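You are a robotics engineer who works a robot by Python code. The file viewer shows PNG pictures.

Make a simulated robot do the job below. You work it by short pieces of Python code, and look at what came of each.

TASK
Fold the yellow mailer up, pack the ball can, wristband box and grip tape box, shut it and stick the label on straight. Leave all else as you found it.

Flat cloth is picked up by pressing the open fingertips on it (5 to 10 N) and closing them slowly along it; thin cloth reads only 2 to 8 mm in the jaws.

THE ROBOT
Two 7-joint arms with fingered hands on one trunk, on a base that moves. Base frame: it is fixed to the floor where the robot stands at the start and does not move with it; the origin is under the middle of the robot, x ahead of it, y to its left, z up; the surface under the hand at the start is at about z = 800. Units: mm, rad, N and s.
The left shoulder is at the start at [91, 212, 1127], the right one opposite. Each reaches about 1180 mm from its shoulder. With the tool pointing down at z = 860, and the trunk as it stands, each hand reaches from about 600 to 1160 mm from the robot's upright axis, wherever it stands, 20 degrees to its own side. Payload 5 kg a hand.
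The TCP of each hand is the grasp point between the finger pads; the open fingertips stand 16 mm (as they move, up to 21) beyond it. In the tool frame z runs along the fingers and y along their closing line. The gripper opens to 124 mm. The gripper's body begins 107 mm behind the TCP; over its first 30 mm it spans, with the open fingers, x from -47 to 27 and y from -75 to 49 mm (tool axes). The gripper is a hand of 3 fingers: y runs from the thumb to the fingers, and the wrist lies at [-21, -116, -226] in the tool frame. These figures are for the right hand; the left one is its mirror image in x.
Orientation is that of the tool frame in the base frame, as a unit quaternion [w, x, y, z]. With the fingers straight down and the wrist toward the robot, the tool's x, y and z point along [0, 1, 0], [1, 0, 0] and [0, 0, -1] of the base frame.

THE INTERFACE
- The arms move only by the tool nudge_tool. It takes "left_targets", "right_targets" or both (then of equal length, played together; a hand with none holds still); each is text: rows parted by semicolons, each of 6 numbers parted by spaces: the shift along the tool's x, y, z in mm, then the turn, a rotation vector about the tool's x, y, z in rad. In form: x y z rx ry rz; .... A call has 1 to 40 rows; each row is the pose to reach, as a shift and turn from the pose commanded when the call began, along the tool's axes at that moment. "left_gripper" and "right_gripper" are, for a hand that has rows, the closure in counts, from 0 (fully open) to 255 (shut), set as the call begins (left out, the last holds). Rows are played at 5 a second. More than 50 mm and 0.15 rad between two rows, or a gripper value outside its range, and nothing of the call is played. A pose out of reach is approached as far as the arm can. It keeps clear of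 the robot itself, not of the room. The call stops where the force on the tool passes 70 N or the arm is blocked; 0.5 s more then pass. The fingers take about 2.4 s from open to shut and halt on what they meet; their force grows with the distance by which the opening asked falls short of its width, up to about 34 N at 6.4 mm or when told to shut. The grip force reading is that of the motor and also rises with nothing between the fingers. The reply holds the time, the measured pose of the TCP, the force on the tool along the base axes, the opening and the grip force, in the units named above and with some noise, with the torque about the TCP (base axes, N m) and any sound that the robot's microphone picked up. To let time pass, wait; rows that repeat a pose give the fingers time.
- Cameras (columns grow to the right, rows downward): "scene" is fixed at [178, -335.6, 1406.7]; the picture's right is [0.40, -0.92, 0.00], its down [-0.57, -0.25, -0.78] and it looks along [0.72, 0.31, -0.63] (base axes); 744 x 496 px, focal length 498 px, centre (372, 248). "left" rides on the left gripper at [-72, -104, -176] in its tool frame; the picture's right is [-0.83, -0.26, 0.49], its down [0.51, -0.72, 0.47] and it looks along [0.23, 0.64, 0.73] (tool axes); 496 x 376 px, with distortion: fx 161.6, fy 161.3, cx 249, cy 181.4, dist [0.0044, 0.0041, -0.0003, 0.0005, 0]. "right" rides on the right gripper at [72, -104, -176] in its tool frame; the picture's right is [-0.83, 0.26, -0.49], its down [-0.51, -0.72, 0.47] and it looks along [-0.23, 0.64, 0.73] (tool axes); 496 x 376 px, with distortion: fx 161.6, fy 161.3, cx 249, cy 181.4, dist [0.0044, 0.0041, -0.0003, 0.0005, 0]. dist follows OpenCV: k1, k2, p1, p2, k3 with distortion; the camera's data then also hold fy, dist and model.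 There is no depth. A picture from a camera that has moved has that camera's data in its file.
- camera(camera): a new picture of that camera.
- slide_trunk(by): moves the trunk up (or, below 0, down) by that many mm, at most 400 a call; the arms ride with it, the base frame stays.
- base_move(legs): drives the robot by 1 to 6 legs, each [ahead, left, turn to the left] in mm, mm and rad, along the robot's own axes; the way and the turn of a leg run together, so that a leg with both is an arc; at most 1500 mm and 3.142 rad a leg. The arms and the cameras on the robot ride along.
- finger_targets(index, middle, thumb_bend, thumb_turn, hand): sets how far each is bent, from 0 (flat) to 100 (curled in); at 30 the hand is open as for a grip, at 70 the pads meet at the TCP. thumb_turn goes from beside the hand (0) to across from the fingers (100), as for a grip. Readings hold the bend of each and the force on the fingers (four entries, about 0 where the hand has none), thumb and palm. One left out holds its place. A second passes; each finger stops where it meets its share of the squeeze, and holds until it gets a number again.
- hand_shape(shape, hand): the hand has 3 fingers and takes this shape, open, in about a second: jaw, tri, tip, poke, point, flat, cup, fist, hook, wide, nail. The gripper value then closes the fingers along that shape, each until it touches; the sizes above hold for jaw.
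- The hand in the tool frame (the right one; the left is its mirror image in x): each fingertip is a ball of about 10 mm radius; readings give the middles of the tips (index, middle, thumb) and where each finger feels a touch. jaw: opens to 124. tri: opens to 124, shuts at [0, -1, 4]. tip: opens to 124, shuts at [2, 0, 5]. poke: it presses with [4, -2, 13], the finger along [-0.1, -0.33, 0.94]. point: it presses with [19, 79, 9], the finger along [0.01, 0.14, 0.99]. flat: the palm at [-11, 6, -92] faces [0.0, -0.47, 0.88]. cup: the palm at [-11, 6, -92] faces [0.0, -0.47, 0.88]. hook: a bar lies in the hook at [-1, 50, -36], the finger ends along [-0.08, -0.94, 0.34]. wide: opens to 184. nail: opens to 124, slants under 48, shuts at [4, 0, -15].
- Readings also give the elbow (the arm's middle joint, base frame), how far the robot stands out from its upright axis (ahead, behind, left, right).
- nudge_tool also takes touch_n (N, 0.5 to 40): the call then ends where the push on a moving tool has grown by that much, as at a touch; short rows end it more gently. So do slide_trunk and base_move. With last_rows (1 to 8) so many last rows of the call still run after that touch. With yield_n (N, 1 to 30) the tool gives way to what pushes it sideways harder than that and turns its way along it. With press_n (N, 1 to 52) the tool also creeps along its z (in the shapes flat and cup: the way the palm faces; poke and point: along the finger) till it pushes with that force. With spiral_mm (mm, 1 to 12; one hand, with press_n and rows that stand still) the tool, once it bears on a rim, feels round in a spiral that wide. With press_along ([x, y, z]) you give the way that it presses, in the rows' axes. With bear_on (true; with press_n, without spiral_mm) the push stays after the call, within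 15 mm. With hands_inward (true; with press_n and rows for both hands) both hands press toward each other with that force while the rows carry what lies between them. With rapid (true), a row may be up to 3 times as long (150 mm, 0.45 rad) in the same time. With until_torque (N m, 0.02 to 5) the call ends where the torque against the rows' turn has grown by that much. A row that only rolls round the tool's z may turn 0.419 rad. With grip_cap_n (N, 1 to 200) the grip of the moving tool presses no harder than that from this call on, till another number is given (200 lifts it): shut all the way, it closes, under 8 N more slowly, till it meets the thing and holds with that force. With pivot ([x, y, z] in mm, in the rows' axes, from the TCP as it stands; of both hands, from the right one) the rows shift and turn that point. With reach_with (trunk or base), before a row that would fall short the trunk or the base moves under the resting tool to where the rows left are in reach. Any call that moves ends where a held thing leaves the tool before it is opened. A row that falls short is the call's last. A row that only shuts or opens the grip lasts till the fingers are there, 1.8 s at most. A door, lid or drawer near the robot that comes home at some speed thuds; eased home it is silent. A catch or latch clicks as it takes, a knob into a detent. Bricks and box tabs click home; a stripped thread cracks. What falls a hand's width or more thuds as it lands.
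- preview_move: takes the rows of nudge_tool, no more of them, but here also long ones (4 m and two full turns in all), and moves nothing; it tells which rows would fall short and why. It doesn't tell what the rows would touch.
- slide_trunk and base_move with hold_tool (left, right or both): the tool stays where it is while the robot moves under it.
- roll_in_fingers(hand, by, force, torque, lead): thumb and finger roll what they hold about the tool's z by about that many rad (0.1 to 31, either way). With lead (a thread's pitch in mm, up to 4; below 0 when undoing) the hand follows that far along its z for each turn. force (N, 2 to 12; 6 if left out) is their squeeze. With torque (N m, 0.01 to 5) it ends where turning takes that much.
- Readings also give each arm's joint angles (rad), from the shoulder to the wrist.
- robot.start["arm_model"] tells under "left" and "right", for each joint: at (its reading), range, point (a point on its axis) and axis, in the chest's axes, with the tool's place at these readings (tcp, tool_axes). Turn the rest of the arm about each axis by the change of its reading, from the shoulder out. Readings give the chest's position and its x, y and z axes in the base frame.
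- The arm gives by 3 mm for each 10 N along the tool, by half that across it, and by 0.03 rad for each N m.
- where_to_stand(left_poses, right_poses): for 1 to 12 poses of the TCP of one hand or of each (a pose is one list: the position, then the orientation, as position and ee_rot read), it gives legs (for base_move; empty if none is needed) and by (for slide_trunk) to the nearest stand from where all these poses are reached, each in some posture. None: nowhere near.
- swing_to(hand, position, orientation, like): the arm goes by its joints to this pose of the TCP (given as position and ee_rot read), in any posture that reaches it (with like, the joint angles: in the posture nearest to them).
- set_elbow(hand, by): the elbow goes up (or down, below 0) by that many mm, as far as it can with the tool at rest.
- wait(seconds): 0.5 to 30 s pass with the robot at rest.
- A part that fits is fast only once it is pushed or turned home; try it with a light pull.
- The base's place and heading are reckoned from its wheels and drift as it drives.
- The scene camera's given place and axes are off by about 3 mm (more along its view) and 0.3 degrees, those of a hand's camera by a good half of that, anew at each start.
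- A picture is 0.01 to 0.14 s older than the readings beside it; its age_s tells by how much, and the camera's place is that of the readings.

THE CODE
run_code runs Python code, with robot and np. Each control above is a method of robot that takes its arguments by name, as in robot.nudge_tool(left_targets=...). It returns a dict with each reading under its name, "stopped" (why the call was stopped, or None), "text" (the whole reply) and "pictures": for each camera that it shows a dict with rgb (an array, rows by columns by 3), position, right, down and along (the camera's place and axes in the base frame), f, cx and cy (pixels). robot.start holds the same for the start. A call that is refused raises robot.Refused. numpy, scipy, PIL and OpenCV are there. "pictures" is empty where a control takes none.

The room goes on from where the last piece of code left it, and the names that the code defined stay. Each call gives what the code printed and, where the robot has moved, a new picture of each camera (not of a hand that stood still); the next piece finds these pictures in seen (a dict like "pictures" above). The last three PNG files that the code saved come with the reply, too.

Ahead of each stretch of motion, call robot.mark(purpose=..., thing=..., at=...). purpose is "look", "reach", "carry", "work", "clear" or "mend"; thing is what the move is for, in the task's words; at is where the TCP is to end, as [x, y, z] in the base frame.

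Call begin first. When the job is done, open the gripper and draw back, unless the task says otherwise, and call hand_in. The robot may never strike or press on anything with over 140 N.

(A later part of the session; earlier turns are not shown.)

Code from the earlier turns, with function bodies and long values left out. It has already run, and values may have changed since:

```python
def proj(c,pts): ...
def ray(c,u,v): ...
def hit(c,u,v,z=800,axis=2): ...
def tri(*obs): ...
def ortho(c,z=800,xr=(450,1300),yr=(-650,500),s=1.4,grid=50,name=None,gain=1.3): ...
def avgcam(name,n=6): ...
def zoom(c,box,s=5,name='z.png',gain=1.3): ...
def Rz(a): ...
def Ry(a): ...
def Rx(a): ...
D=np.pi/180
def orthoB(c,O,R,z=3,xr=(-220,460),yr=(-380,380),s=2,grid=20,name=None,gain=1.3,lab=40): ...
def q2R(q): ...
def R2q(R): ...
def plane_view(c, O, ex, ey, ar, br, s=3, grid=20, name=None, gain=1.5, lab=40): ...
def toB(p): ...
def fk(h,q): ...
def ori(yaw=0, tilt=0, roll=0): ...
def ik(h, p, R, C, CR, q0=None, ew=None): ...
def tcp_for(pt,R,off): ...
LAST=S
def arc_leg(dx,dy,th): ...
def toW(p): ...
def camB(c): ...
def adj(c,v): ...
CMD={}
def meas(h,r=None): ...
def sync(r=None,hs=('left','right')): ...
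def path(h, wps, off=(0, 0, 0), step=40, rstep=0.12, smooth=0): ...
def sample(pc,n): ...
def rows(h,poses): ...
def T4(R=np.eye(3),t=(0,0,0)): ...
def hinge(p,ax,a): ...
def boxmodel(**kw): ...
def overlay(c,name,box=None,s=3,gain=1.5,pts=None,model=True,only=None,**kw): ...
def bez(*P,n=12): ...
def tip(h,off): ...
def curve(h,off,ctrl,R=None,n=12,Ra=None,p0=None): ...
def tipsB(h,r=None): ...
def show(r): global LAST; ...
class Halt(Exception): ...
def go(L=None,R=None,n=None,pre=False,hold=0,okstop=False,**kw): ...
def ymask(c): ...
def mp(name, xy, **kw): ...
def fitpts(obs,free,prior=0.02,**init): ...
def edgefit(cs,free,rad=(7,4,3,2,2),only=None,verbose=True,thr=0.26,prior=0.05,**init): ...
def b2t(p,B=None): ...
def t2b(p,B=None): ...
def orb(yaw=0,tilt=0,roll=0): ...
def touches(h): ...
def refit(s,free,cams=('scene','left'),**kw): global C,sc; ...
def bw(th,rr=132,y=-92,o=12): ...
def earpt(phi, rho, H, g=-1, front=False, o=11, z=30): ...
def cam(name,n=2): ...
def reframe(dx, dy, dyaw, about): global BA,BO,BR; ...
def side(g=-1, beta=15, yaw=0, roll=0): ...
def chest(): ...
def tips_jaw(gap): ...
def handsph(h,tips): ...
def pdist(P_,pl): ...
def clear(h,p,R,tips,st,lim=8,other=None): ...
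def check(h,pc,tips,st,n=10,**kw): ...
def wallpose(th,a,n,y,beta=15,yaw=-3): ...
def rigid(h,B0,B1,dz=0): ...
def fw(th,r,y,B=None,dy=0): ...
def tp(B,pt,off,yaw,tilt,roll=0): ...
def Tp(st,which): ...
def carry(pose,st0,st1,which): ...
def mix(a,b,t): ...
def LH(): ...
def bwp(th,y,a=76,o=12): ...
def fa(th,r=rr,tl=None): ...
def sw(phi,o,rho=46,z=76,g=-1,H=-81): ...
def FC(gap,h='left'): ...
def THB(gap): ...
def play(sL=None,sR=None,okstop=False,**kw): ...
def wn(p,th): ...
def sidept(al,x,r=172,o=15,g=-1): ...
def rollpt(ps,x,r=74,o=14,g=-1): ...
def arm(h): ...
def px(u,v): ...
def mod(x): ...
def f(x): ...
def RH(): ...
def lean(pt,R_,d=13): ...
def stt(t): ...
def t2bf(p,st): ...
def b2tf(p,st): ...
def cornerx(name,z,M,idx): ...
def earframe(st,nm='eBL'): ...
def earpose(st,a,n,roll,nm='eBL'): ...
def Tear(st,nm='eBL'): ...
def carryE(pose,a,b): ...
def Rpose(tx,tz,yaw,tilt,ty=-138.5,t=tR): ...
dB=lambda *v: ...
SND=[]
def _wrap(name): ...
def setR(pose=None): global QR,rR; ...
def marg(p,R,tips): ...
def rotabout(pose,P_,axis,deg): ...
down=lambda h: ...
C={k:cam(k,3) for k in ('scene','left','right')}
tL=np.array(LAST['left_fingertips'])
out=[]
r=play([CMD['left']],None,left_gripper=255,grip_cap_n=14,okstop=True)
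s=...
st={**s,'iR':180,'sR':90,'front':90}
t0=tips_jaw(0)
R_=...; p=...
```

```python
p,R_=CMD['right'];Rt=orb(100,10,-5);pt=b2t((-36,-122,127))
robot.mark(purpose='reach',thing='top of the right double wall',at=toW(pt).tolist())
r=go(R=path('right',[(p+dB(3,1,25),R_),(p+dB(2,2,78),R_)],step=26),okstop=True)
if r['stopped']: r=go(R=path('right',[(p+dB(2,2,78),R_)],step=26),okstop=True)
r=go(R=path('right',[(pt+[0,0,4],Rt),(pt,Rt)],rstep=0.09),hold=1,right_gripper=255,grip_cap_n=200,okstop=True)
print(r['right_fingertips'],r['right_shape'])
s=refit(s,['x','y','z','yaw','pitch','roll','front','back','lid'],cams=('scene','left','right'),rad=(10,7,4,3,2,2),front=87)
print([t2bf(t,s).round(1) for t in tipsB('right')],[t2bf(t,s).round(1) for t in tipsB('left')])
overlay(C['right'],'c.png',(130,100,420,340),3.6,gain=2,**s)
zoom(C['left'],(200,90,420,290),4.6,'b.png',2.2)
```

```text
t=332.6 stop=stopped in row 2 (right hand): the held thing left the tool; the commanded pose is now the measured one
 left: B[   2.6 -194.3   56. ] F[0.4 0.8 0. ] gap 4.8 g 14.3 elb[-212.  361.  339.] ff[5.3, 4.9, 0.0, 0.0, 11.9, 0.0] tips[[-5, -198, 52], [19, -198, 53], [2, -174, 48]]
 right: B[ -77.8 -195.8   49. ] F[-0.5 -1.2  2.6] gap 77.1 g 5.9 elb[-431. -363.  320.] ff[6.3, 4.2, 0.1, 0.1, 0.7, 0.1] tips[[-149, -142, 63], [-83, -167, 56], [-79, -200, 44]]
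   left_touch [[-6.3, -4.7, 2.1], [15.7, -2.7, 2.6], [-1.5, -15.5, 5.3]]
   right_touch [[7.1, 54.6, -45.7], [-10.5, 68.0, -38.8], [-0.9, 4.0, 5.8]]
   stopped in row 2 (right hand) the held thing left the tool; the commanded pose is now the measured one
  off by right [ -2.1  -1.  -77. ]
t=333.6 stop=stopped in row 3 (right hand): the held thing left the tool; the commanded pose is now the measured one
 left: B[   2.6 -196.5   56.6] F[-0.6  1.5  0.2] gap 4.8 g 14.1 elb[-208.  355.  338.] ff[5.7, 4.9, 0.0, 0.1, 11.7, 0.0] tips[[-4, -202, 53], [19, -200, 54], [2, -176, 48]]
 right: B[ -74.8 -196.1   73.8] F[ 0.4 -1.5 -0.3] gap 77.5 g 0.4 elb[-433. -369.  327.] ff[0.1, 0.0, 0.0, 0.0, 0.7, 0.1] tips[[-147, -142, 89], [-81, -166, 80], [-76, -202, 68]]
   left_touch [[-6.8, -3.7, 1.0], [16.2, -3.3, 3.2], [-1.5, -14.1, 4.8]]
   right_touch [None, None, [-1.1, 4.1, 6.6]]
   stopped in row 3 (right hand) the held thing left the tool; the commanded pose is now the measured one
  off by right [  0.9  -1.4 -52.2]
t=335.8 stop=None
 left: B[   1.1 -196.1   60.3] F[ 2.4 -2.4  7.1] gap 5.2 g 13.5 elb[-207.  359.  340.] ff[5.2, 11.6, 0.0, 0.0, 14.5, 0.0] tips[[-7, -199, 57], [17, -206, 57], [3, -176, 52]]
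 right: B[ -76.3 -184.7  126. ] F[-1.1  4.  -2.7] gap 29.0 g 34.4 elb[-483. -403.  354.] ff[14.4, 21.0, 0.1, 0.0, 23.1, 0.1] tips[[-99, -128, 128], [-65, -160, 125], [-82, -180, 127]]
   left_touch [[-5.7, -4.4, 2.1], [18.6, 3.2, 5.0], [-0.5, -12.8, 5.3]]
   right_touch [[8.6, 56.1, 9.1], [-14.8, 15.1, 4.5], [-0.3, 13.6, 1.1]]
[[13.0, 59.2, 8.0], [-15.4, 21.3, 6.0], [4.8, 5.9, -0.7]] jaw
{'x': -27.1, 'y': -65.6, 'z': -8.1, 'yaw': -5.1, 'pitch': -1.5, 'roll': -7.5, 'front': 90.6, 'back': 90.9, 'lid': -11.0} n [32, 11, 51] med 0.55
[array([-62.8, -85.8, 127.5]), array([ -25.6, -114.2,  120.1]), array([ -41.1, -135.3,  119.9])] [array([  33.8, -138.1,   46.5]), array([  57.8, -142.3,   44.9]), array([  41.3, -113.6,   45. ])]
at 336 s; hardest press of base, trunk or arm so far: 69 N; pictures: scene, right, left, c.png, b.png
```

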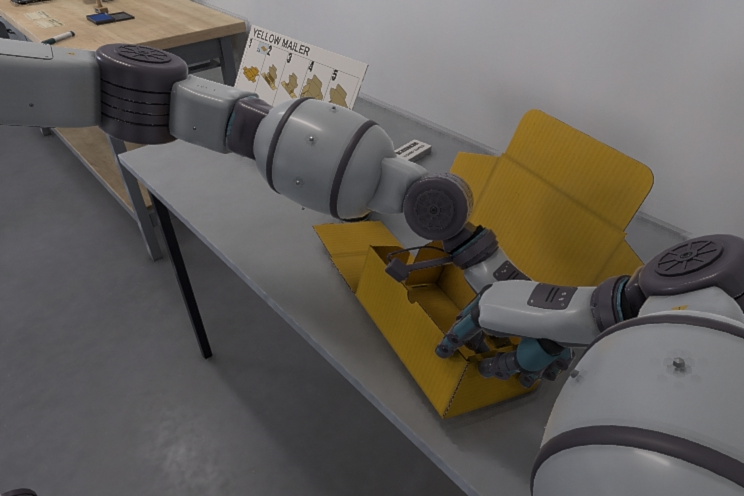

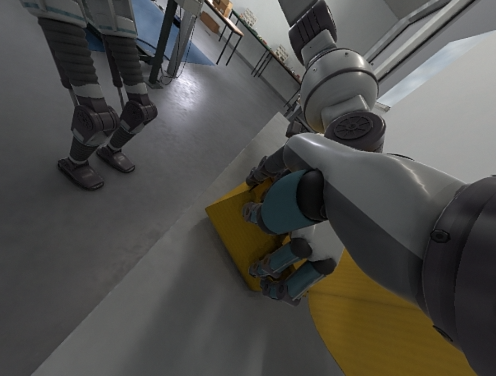

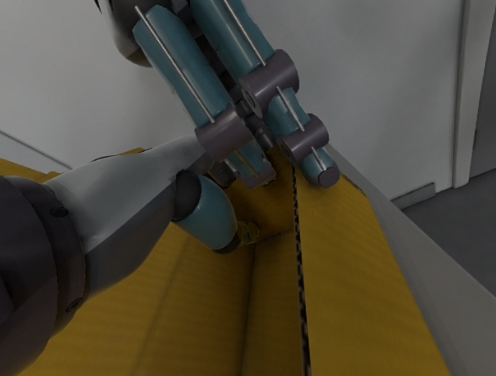

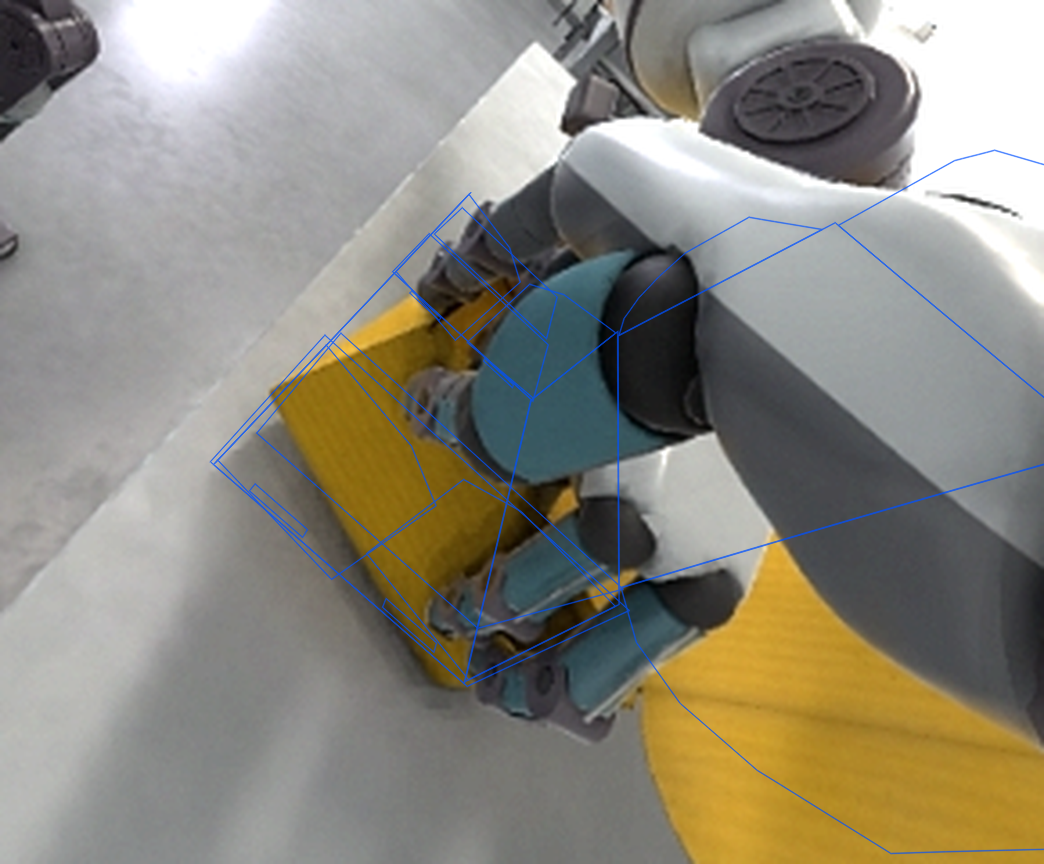

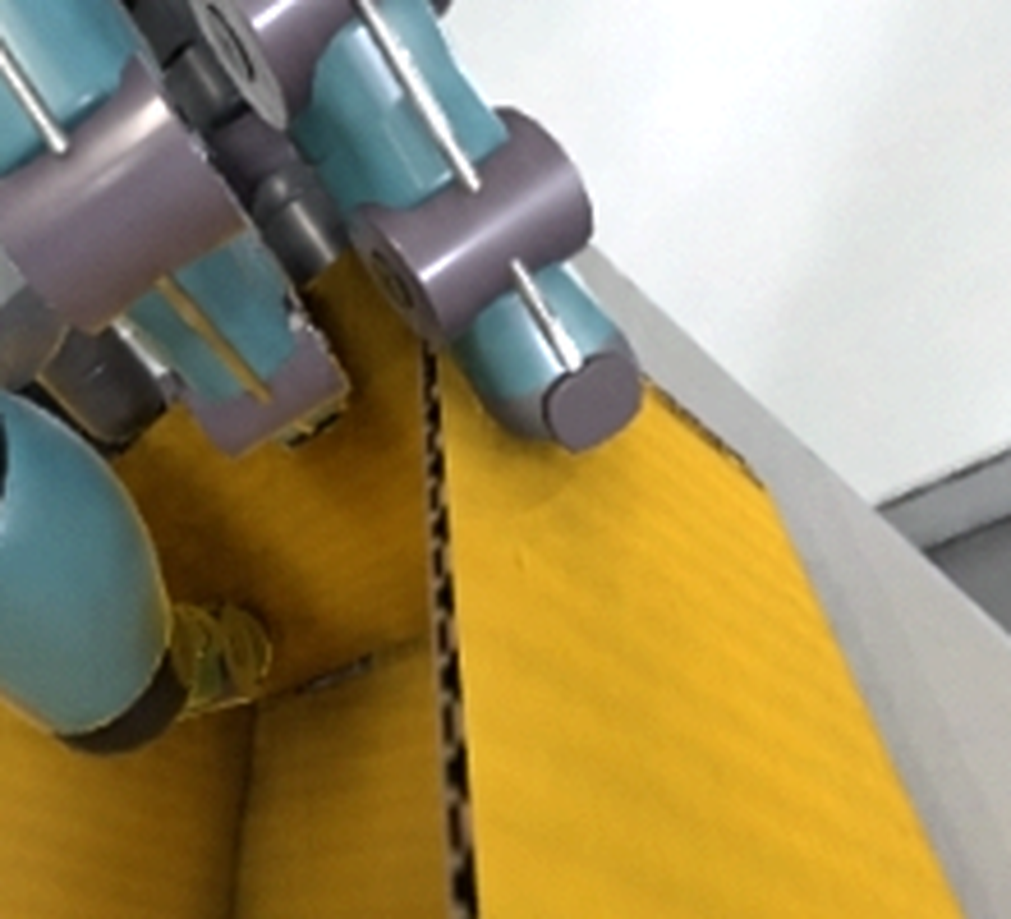

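```python
sync()
C={k:cam(k,3) for k in ('scene','left','right')};sc=C['scene']
best=None
for pit in (12,17,22):
  for yw in (-8,-14):
    M=Rz(yw*D)@Ry(pit*D);pL=np.array([6,-188,54.]);c_=pL-M@np.array([46,-123,45])
    s_=edgefit([C[k] for k in C],['x','y','z','yaw','pitch','roll','front','back','lid'],rad=(12,9,6,4,3,2,2),prior=0.05,**{**s,'x':c_[0],'y':c_[1],'z':c_[2],'yaw':yw,'pitch':pit,'roll':0,'front':90,'back':84,'lid':-2,'iR':180})
```

```text
{'x': -12.6, 'y': -58.7, 'z': 20.8, 'yaw': -15.1, 'pitch': 13.0, 'roll': -0.3, 'front': 83.9, 'back': 102.0, 'lid': -30.4} n [115, 23, 83] med 0.45
{'x': -12.8, 'y': -58.4, 'z': 20.9, 'yaw': -15.0, 'pitch': 13.6, 'roll': -0.4, 'front': 87.8, 'back': 84.8, 'lid': -4.6} n [154, 26, 70] med 0.44
{'x': -12.7, 'y': -58.6, 'z': 20.5, 'yaw': -15.0, 'pitch': 13.4, 'roll': -0.4, 'front': 83.6, 'back': 84.1, 'lid': -3.8} n [153, 25, 81] med 0.4
{'x': -13.1, 'y': -58.8, 'z': 21.3, 'yaw': -14.9, 'pitch': 13.8, 'roll': -0.4, 'front': 91.9, 'back': 84.1, 'lid': -3.3} n [157, 31, 72] med 0.45
{'x': -13.1, 'y': -58.7, 'z': 21.3, 'yaw': -14.9, 'pitch': 13.8, 'roll': -0.4, 'front': 91.9, 'back': 84.6, 'lid': -4.0} n [158, 31, 71] med 0.45
{'x': -13.5, 'y': -59.0, 'z': 21.9, 'yaw': -14.8, 'pitch': 14.1, 'roll': -0.4, 'front': 99.6, 'back': 83.5, 'lid': -2.1} n [159, 24, 68] med 0.44
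at 336 s; hardest press of base, trunk or arm so far: 69 N; pictures: none, as the robot has not moved
```

```python
s={**s_,'x':-13.0,'y':-58.7,'z':21.2,'yaw':-14.9,'pitch':13.8,'roll':-0.4,'front':91,'back':84.4,'lid':-3.6}
print([t2bf(t,s).round(1) for t in tipsB('right')],[t2bf(t,s).round(1) for t in tipsB('left')])
s2={**s,'x':-36,'y':-65,'z':0.5,'yaw':-2.5,'pitch':0,'roll':0}
N=6;sR=[carry(CMD['right'],s,mix(s,s2,(i+1)/N),'base') for i in range(N)]
robot.mark(purpose='mend',thing='yellow mailer',at=toW(sR[-1][0]).tolist())
r=play(None,sR)
s=refit(s2,['x','y','z','yaw','pitch','roll','front','back','lid'],cams=('scene','left','right'),rad=(10,7,4,3,2,2))
print([t2bf(t,s).round(1) for t in tipsB('right')],[t2bf(t,s).round(1) for t in tipsB('left')],r['left_fingertips'],r['right_fingertips'])
overlay(sc,'a.png',(250,80,694,480),2.5,**s)
```

```text
[array([-88.6, -89.8,  87.3]), array([ -47.5, -112.2,   94.6]), array([ -59.4, -135.6,   93.7])] [array([  32.9, -134.3,   43.8]), array([  56.7, -134.6,   49.3]), array([  37.3, -109.3,   40.5])]
t=337.5 stop=None
 left: B[   0.9 -195.8   55.5] F[ 1.  -3.6 -2. ] gap 5.3 g 14.2 elb[-211.  355.  335.] ff[6.2, 8.5, 0.1, 0.0, 10.7, 0.0] tips[[-8, -201, 52], [17, -202, 54], [-2, -176, 47]]
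 right: B[ -95.3 -200.7   96.7] F[-1.   3.9  1.5] gap 29.5 g 34.9 elb[-519. -417.  357.] ff[12.4, 21.8, 0.1, 0.0, 21.9, 0.0] tips[[-128, -151, 90], [-86, -174, 98], [-100, -196, 97]]
   left_touch [[-7.8, -4.0, 2.2], [16.2, -1.4, 3.7], [-3.8, -13.8, 5.1]]
   right_touch [[6.8, 55.5, 8.7], [-15.5, 15.6, 5.3], [-0.9, 13.0, 2.2]]
{'x': -33.1, 'y': -66.1, 'z': 1.9, 'yaw': -2.6, 'pitch': -0.9, 'roll': -0.6, 'front': 83.2, 'back': 85.3, 'lid': -5.3} n [139, 14, 80] med 0.25
[array([-89.7, -90.3,  88.7]), array([ -46.7, -110.7,   95.3]), array([ -59.2, -134.1,   94.6])] [array([  31.7, -133.8,   48.7]), array([  57.1, -134.1,   49.4]), array([  37.1, -108.4,   43.1])] [[-9.8, 3.5, 3.2], [15.4, 6.4, 5.2], [-1.9, -21.9, 3.0]] [[12.4, 57.9, 7.6], [-18.4, 21.1, 6.4], [2.2, 5.8, -0.5]]
at 337 s; hardest press of base, trunk or arm so far: 69 N; pictures: scene, right, left, a.png
```

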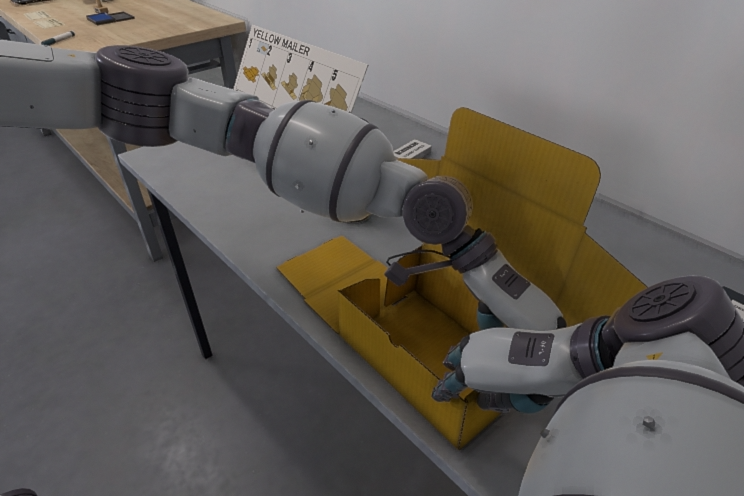

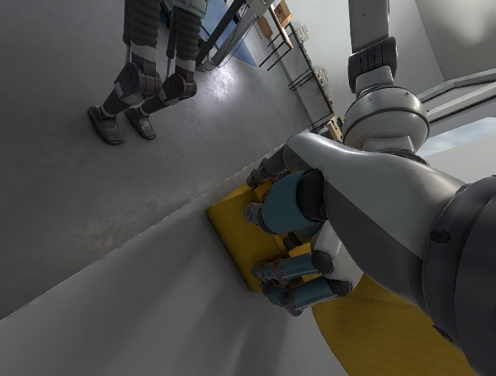

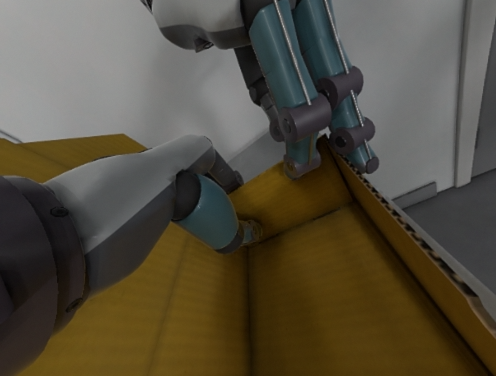

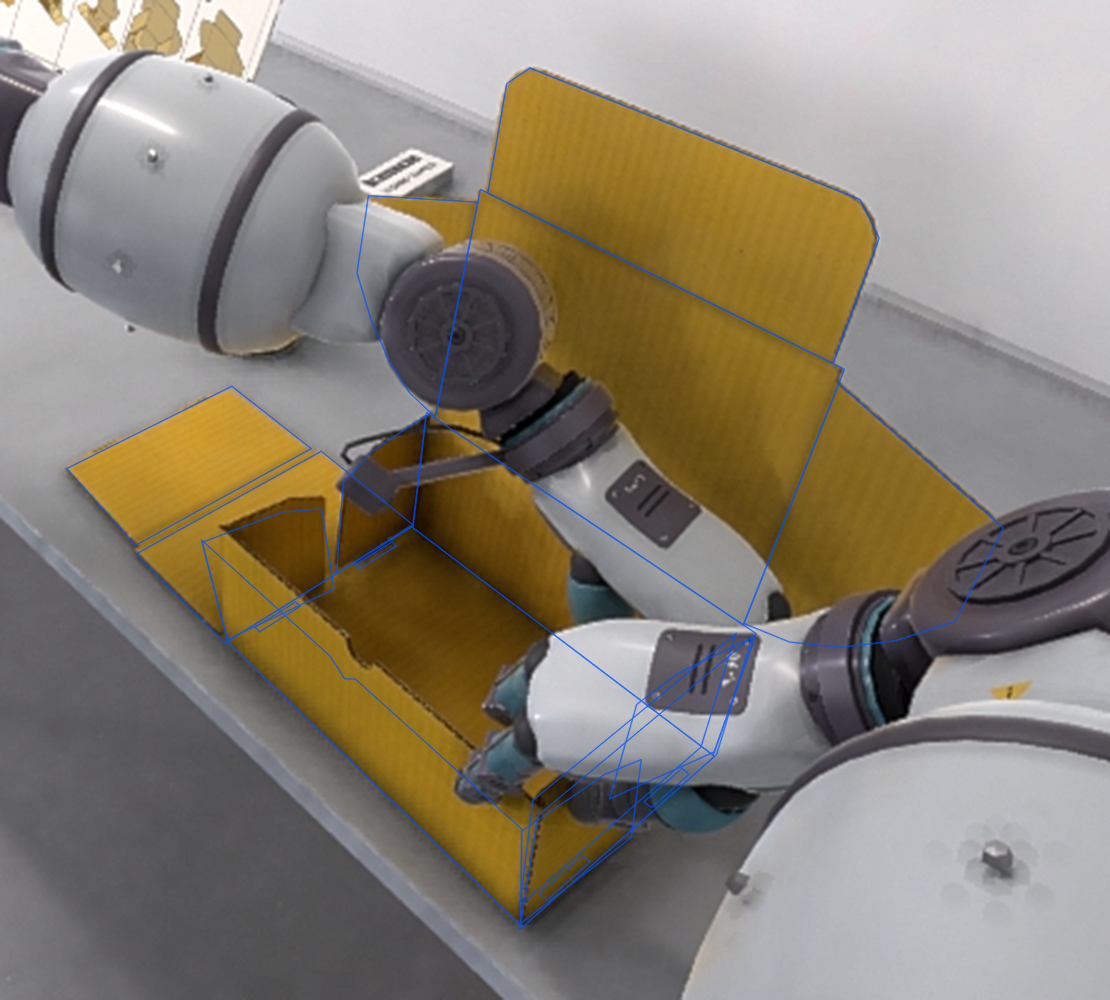

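```python
s['front']=91
sync(hs=['right'])
BX=dict(x=s['x']-0.5,y=s['y'],yaw=s['yaw'])
p,R_=CMD['right']
robot.mark(purpose='clear',thing='yellow mailer',at=toW(p+[0,0,38]).tolist())
r=play(None,[(p,R_),(p+dB(0,0,6),R_),(p+dB(0,0,22),R_),(p+dB(3,0,38),R_)],right_gripper=30)
print(r['right_fingertips'])
s=refit(s,['x','y','z','yaw','pitch','roll','front','back','lid'],cams=('scene','left','right'),rad=(7,4,3,2,2),front=89)
print([t2bf(t,s).round(1) for t in tipsB('right')],[t2bf(t,s).round(1) for t in tipsB('left')])
```

```text
t=341.0 stop=None
 left: B[   1.1 -195.4   56.3] F[ 0.2 -0.1 -0.5] gap 5.3 g 13.9 elb[-210.  357.  337.] ff[5.9, 6.2, 0.0, 0.1, 12.2, 0.1] tips[[-7, -200, 53], [16, -199, 55], [-2, -175, 48]]
 right: B[ -93.1 -203.4  132.5] F[ 0.4  1.1 -0.6] gap 110.6 g 0.0 elb[-520. -420.  369.] ff[0.0, 0.0, 0.0, 0.0, 0.1, 0.1] tips[[-128, -141, 131], [-104, -138, 137], [-66, -263, 123]]
   left_touch [[-6.8, -4.0, 2.1], [15.4, -3.0, 2.8], [-2.5, -14.6, 4.6]]
  off by right [-0.7 -2.5 -2.2]
[[8.6, 70.8, 4.4], [-15.8, 64.7, 4.8], [-0.1, -66.6, 4.7]]
{'x': -41.3, 'y': -67.0, 'z': 2.4, 'yaw': 1.2, 'pitch': -0.5, 'roll': -0.9, 'front': 92.8, 'back': 82.6, 'lid': -0.4} n [144, 31, 92] med 0.31
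[array([-86.8, -74. , 128.3]), array([-62.5, -71.4, 134.5]), array([ -27.3, -197.7,  117.8])] [array([  31.9, -134.5,   48.2]), array([  55.4, -133.5,   49.8]), array([  37.8, -109.6,   43.1])]
at 341 s; hardest press of base, trunk or arm so far: 69 N; pictures: scene, right
```

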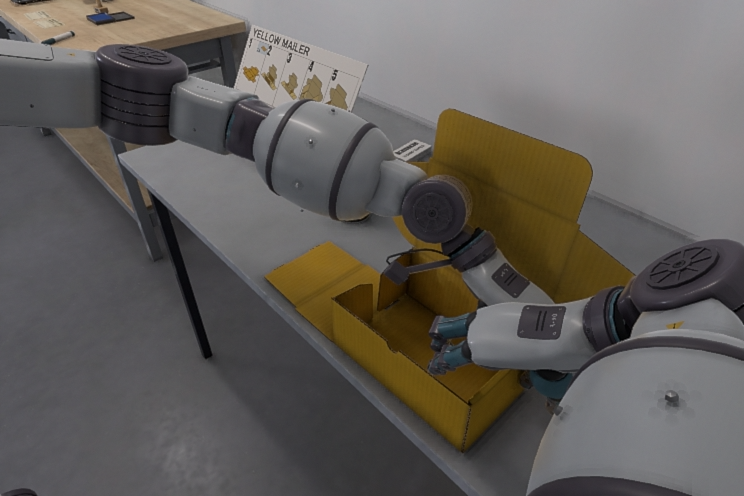

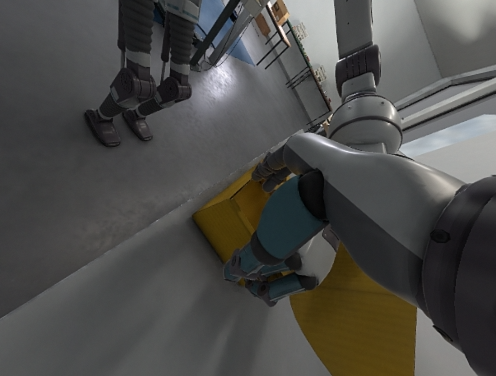

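```python
sync(hs=['right'])
BX=dict(x=s['x']-0.5,y=s['y'],yaw=s['yaw'])
st={**s,'front':91}
Rt=orb(98,8,-6);pt=b2t((-36,-122,131))
print(clear('right',pt,Rt,tips_jaw(0),st,lim=12,other=LH()),clear('right',pt-[0,0,20],Rt,tips_jaw(0),st,lim=0,other=LH()))
robot.mark(purpose='reach',thing='top of the right double wall',at=toW(pt).tolist())
r=go(R=path('right',[(pt+[0,0,5],Rt)],step=10,rstep=0.05),hold=2,right_gripper=255)
print(r['right_fingertips'],r['right_shape'])
s=refit(s,['x','y','z','yaw','pitch','roll','front','back','lid'],cams=('scene','left','right'),front=90)
print([t2bf(t,s).round(1) for t in tipsB('right')],[t2bf(t,s).round(1) for t in tipsB('left')])
overlay(C['right'],'c.png',(130,100,420,340),3.6,gain=2,**s)
overlay(C['left'],'b.png',(200,60,420,290),4.4,gain=2.2,**s)
```

```text
['sR:thT 9', 'iR:idxT 9', 'otherhand:mid 6'] ['eFR:thT -3', 'sR:thT -6', 'iR:idxT -6']
t=343.3 stop=None
 left: B[   1.2 -195.4   56.6] F[-0.2 -0.1 -0.7] gap 4.3 g 13.9 elb[-210.  357.  337.] ff[6.8, 6.1, 0.0, 0.0, 12.7, 0.1] tips[[-7, -200, 53], [17, -199, 55], [0, -176, 46]]
 right: B[ -73.9 -190.2  135.3] F[-0.2 -0.4 -0.2] gap 50.6 g 0.1 elb[-490. -406.  359.] ff[0.0, 0.0, 0.1, 0.1, 0.1, 0.0] tips[[-86, -161, 134], [-65, -156, 137], [-67, -227, 125]]
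   left_mean force [0.49, -0.01, -0.05]
   left_touch [[-8.0, -4.2, 1.7], [14.9, -3.2, 3.1], [-1.9, -14.0, 6.7]]
   right_mean force [0.05, 0.26, 0.22]
[[8.0, 30.5, 5.1], [-14.3, 32.6, 4.9], [-0.1, -38.9, 4.9]] jaw
{'x': -41.1, 'y': -67.8, 'z': 2.9, 'yaw': 1.2, 'pitch': -0.9, 'roll': -1.0, 'front': 85.4, 'back': 83.0, 'lid': -1.1} n [138, 23, 159] med 0.27
[array([-45. , -94.3, 129.8]), array([-23.3, -89.5, 132.5]), array([ -27.4, -161.2,  119.9])] [array([  32.2, -133.8,   47.6]), array([  55.7, -132.8,   49. ]), array([  39.3, -109.2,   41. ])]
at 344 s; hardest press of base, trunk or arm so far: 69 N; pictures: scene, right, c.png, b.png
```

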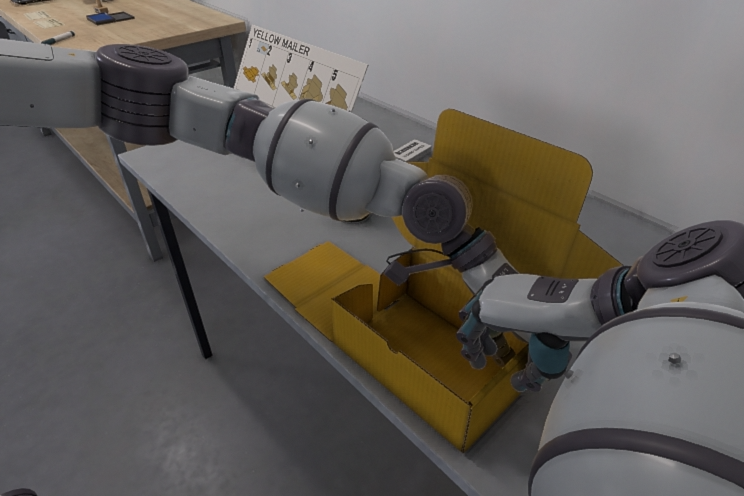

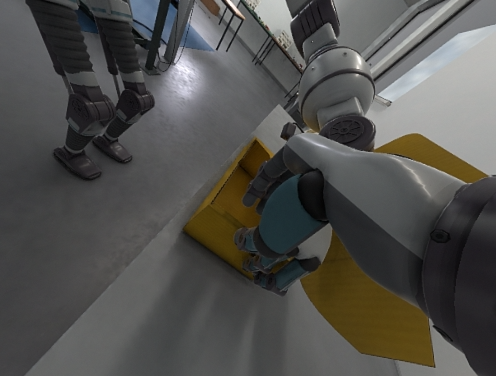

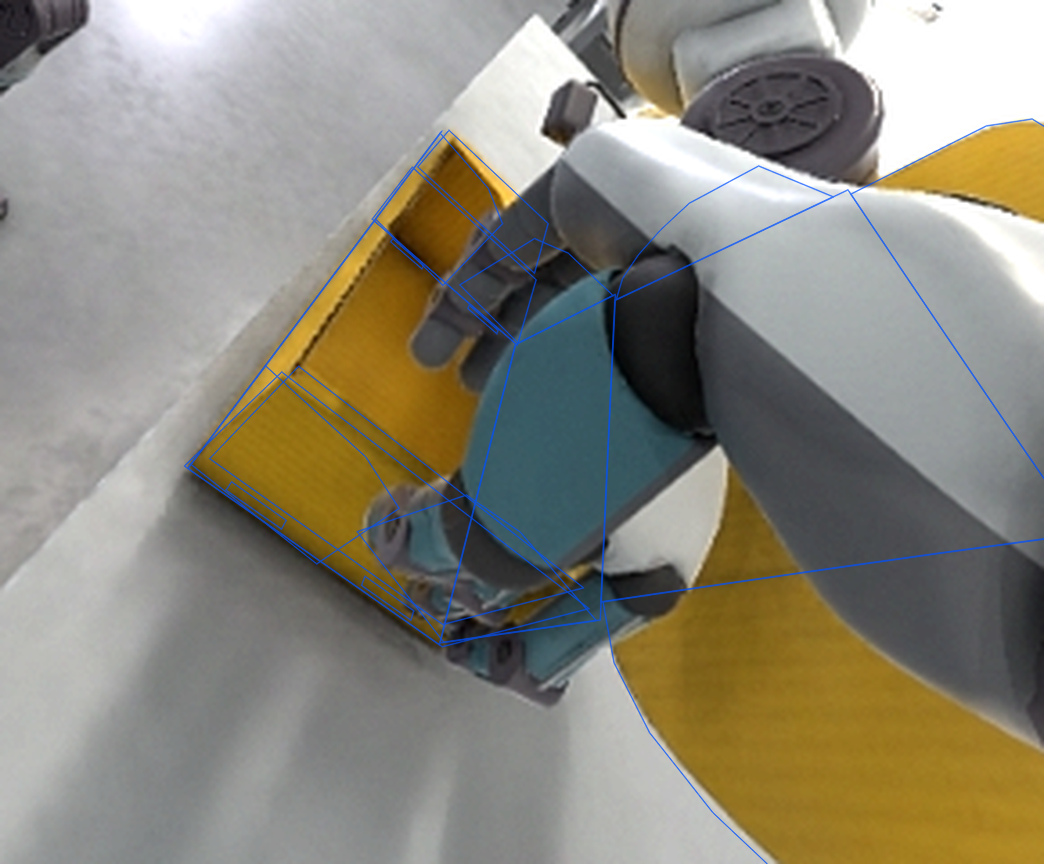

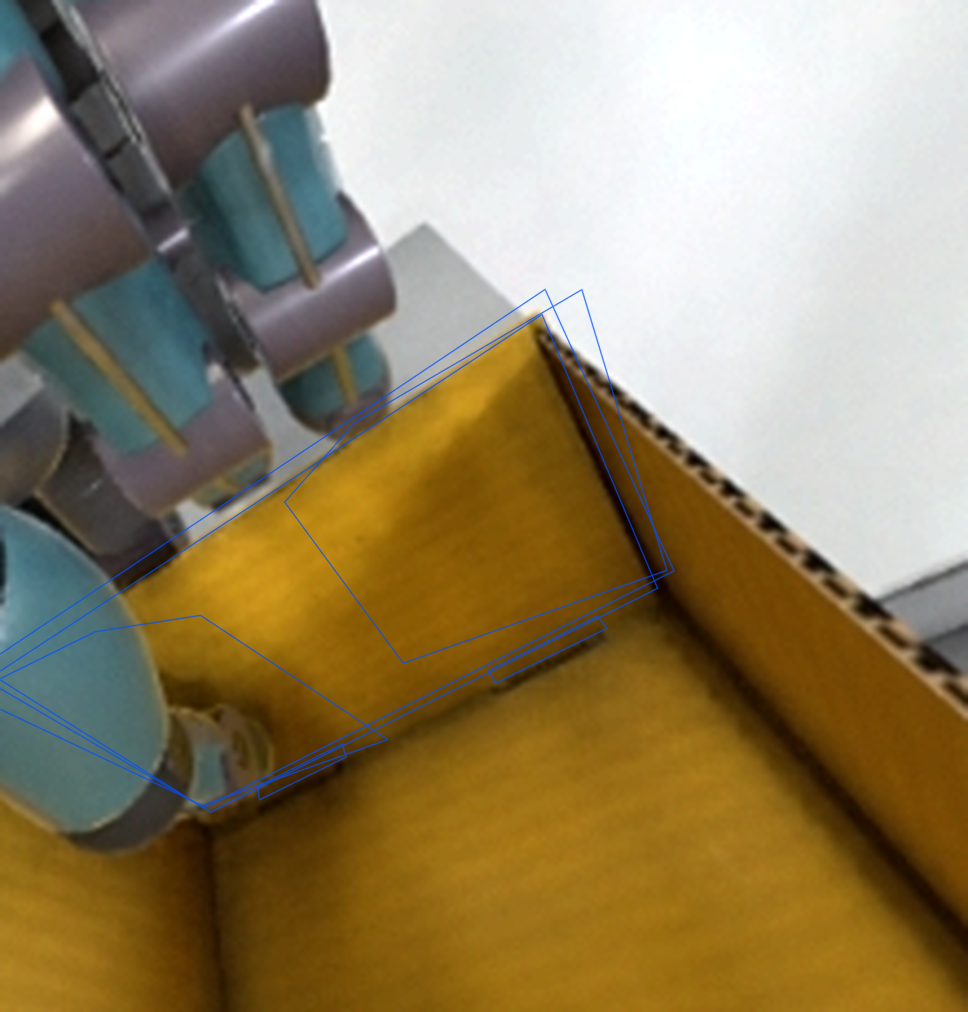

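```python
p1=b2t((-35,-122.5,121))
robot.mark(purpose='work',thing='top of the right double wall',at=toW(p1-[0,0,8]).tolist())
r=play(None,[(p1+[0,0,6],Rt)]+[(p1,Rt)]*8,press_n=30,press_along=down('right'),okstop=True)
print(r['right_fingertips'],r['left_fingertips'],SND)
s=refit(s,['x','y','z','yaw','pitch','roll','front','back','lid'],cams=('scene','left','right'),front=91)
print([t2bf(t,s).round(1) for t in tipsB('right')],[t2bf(t,s).round(1) for t in touches('right') if t])
zoom(C['right'],(150,150,330,300),5.5,'c.png',2)
zoom(C['left'],(200,60,420,290),4.4,'b.png',2.2)
```

```text
t=346.3 stop=None
 left: B[   2.6 -194.7   54.2] F[ 4.8 -2.  -5. ] gap 4.2 g 13.9 elb[-213.  356.  338.] ff[7.5, 4.6, 0.0, 0.1, 10.5, 0.0] tips[[-5, -199, 51], [20, -199, 53], [2, -175, 45]]
 right: B[ -72.7 -189.4  109.5] F[-0.5 -0.2 29.1] gap 0.0 g 4.5 elb[-488. -405.  352.] ff[9.5, 8.1, 0.0, 0.0, 18.5, 0.0] tips[[-82, -180, 104], [-58, -181, 108], [-69, -199, 104]]
   left_mean force [2.87, -2.46, -5.16]
   left_touch [[-8.6, -3.5, 1.4], [16.5, -2.7, 3.0], [0.0, -13.2, 5.9]]
   right_mean force [0.05, -0.01, 23.27]
   right_touch [[9.6, 4.2, 7.0], [-14.4, 1.3, 8.9], [-1.0, -5.1, 8.7]]
  off by right [  1.5   0.8 -11.5]
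[[8.8, 10.0, 5.9], [-15.4, 5.6, 3.8], [-1.9, -11.2, 4.1]] [[-8.7, 3.3, 3.5], [16.3, 4.3, 4.3], [0.0, -21.3, 3.4]] []
{'x': -42.8, 'y': -67.0, 'z': 0.9, 'yaw': 2.5, 'pitch': -1.1, 'roll': -0.5, 'front': 84.6, 'back': 84.2, 'lid': -3.0} n [148, 15, 167] med 0.31
[array([ -42.5, -112. ,  103. ]), array([ -18.2, -114.3,  106.8]), array([ -29.7, -132.1,  102.7])] [array([ -42.4, -118. ,  100.9]), array([ -18.4, -118.1,  101.4]), array([ -30.8, -125.5,   98.6])]
at 346 s; hardest press of base, trunk or arm so far: 69 N; pictures: scene, right, c.png, b.png
```

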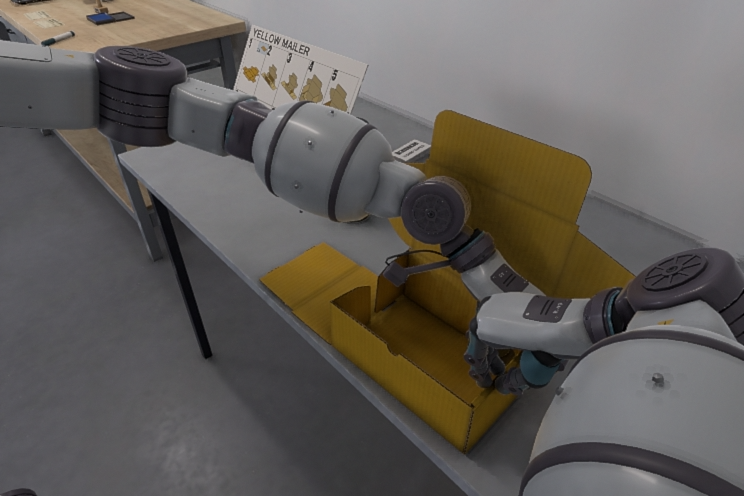

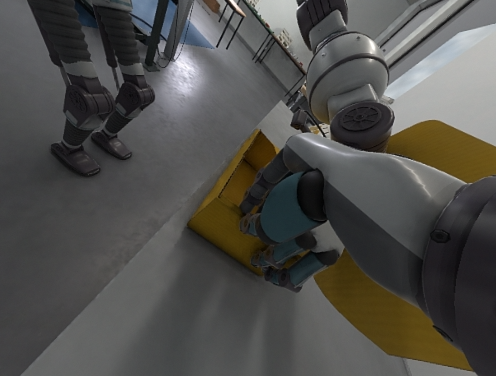

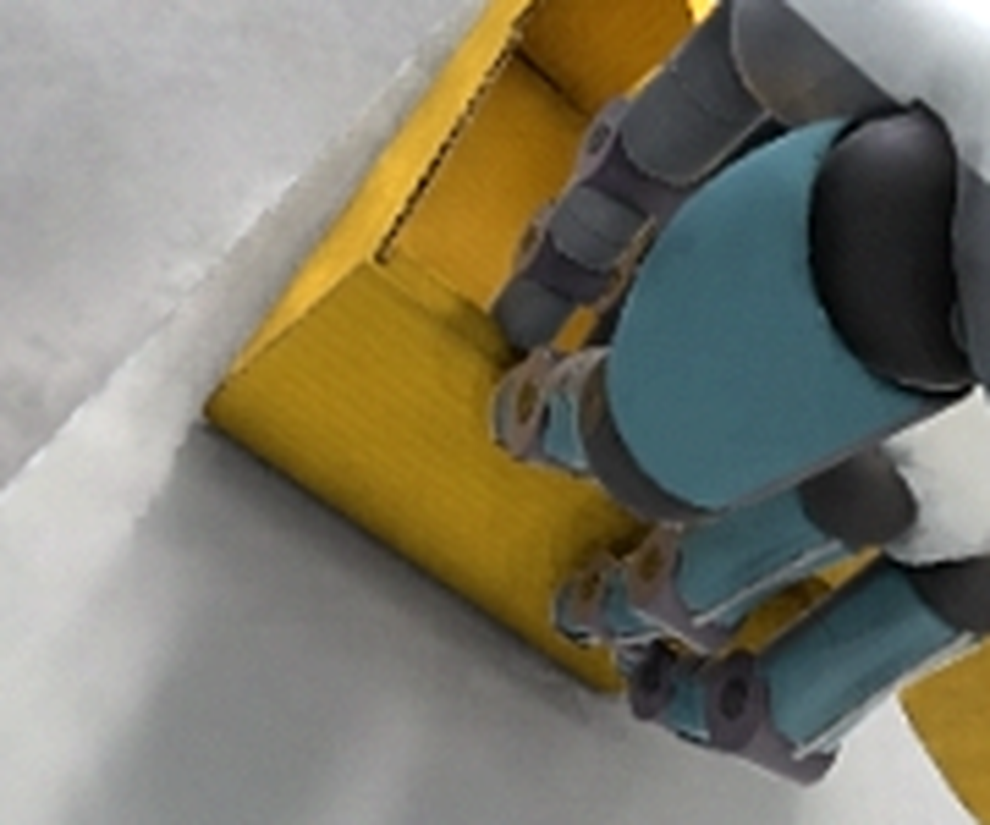

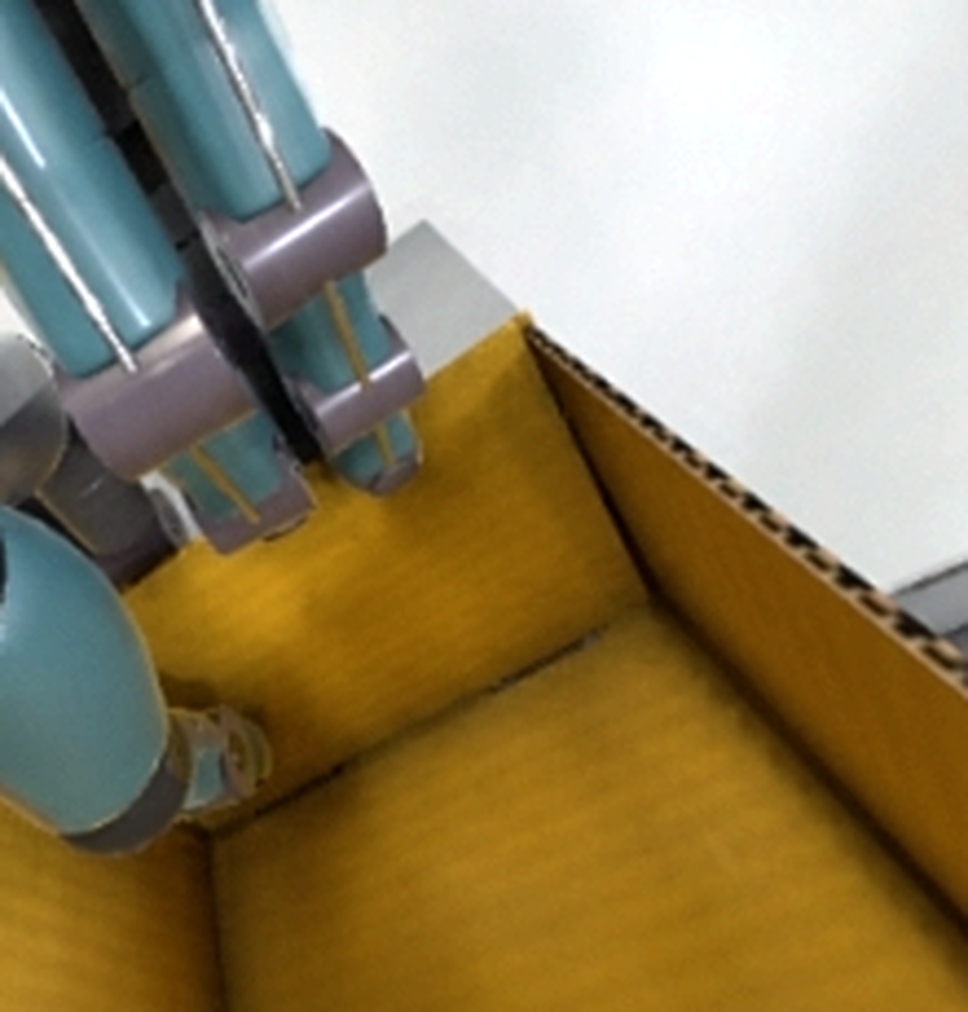

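```python
sync(hs=['left'])
r=play([CMD['left']]*2,None,left_gripper=255,grip_cap_n=5,okstop=True)
if not r['stopped']:
    r=play(None,[CMD['right']]*8,press_n=48,press_along=down('right'),okstop=True)
print(r['right_fingertips'],r['left_fingertips'],SND)
s=refit(s,['x','y','z','yaw','pitch','roll','front','back','lid'],cams=('scene','left','right'),front=91)
print([t2bf(t,s).round(1) for t in tipsB('right')],[t2bf(t,s).round(1) for t in touches('right') if t])
zoom(C['right'],(150,150,330,300),5.5,'c.png',2)
zoom(C['left'],(200,60,420,290),4.4,'b.png',2.2)
```

```text
t=347.2 stop=None
 left: B[   1.  -194.1   56.2] F[ 0.9 -2.  -4.7] gap 5.5 g 5.8 elb[-210.  359.  337.] ff[3.0, 1.7, 0.0, 0.1, 3.5, 0.1] tips[[-8, -198, 52], [17, -198, 53], [1, -173, 49]]
 right: B[ -72.9 -189.3  109.5] F[ 1.  -0.2 29.1] gap 0.0 g 4.3 elb[-488. -405.  352.] ff[9.4, 7.8, 0.0, 0.0, 18.3, 0.0] tips[[-82, -180, 104], [-58, -181, 108], [-69, -199, 104]]
   left_mean force [2.14, -2.37, -4.74]
   left_touch [[-9.2, -3.7, 1.9], [16.4, -3.5, 3.0], [0.4, -13.4, 6.2]]
   right_mean force [-0.17, -0.22, 29.68]
   right_touch [[10.2, 4.8, 7.1], [-13.3, 1.5, 8.4], [-0.4, -5.5, 9.3]]
t=349.0 stop=None
 left: B[  -0.4 -193.4   58.7] F[ 2.7 -1.6 -2. ] gap 3.0 g 5.2 elb[-210.  359.  337.] ff[2.8, 2.0, 0.0, 0.1, 2.9, 0.1] tips[[-9, -199, 55], [16, -199, 56], [0, -172, 50]]
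 right: B[ -72.4 -189.8  106.9] F[-1.1 -3.1 48.1] gap 0.0 g 4.9 elb[-489. -406.  347.] ff[8.2, 14.6, 0.0, 0.0, 30.6, 0.0] tips[[-82, -179, 102], [-57, -180, 106], [-69, -201, 102]]
   left_mean force [1.21, -2.24, -2.22]
   left_touch [[-8.7, -2.5, 2.0], [14.8, -3.0, 3.2], [0.8, -14.2, 5.8]]
   right_mean force [-1.72, -2.32, 43.83]
   right_touch [[10.2, 5.1, 6.7], [-14.9, 2.6, 6.7], [-1.6, -6.1, 8.1]]
[[8.7, 11.8, 5.8], [-16.2, 6.6, 4.1], [-0.9, -11.8, 3.3]] [[-8.9, 4.4, 4.1], [15.6, 5.2, 5.4], [1.5, -23.0, 3.4]] []
{'x': -43.1, 'y': -67.2, 'z': 1.8, 'yaw': 2.5, 'pitch': -1.2, 'roll': -0.4, 'front': 84.0, 'back': 84.9, 'lid': -3.6} n [146, 19, 165] med 0.27
[array([ -41.9, -110.3,  100. ]), array([ -16.8, -113.2,  103.6]), array([ -30. , -132.9,  100.1])] [array([ -43. , -116.6,   98.3]), array([ -16.9, -116.8,  100.8]), array([ -29.4, -126.2,   96. ])]
at 349 s; hardest press of base, trunk or arm so far: 69 N; pictures: scene, left, c.png, b.png
```

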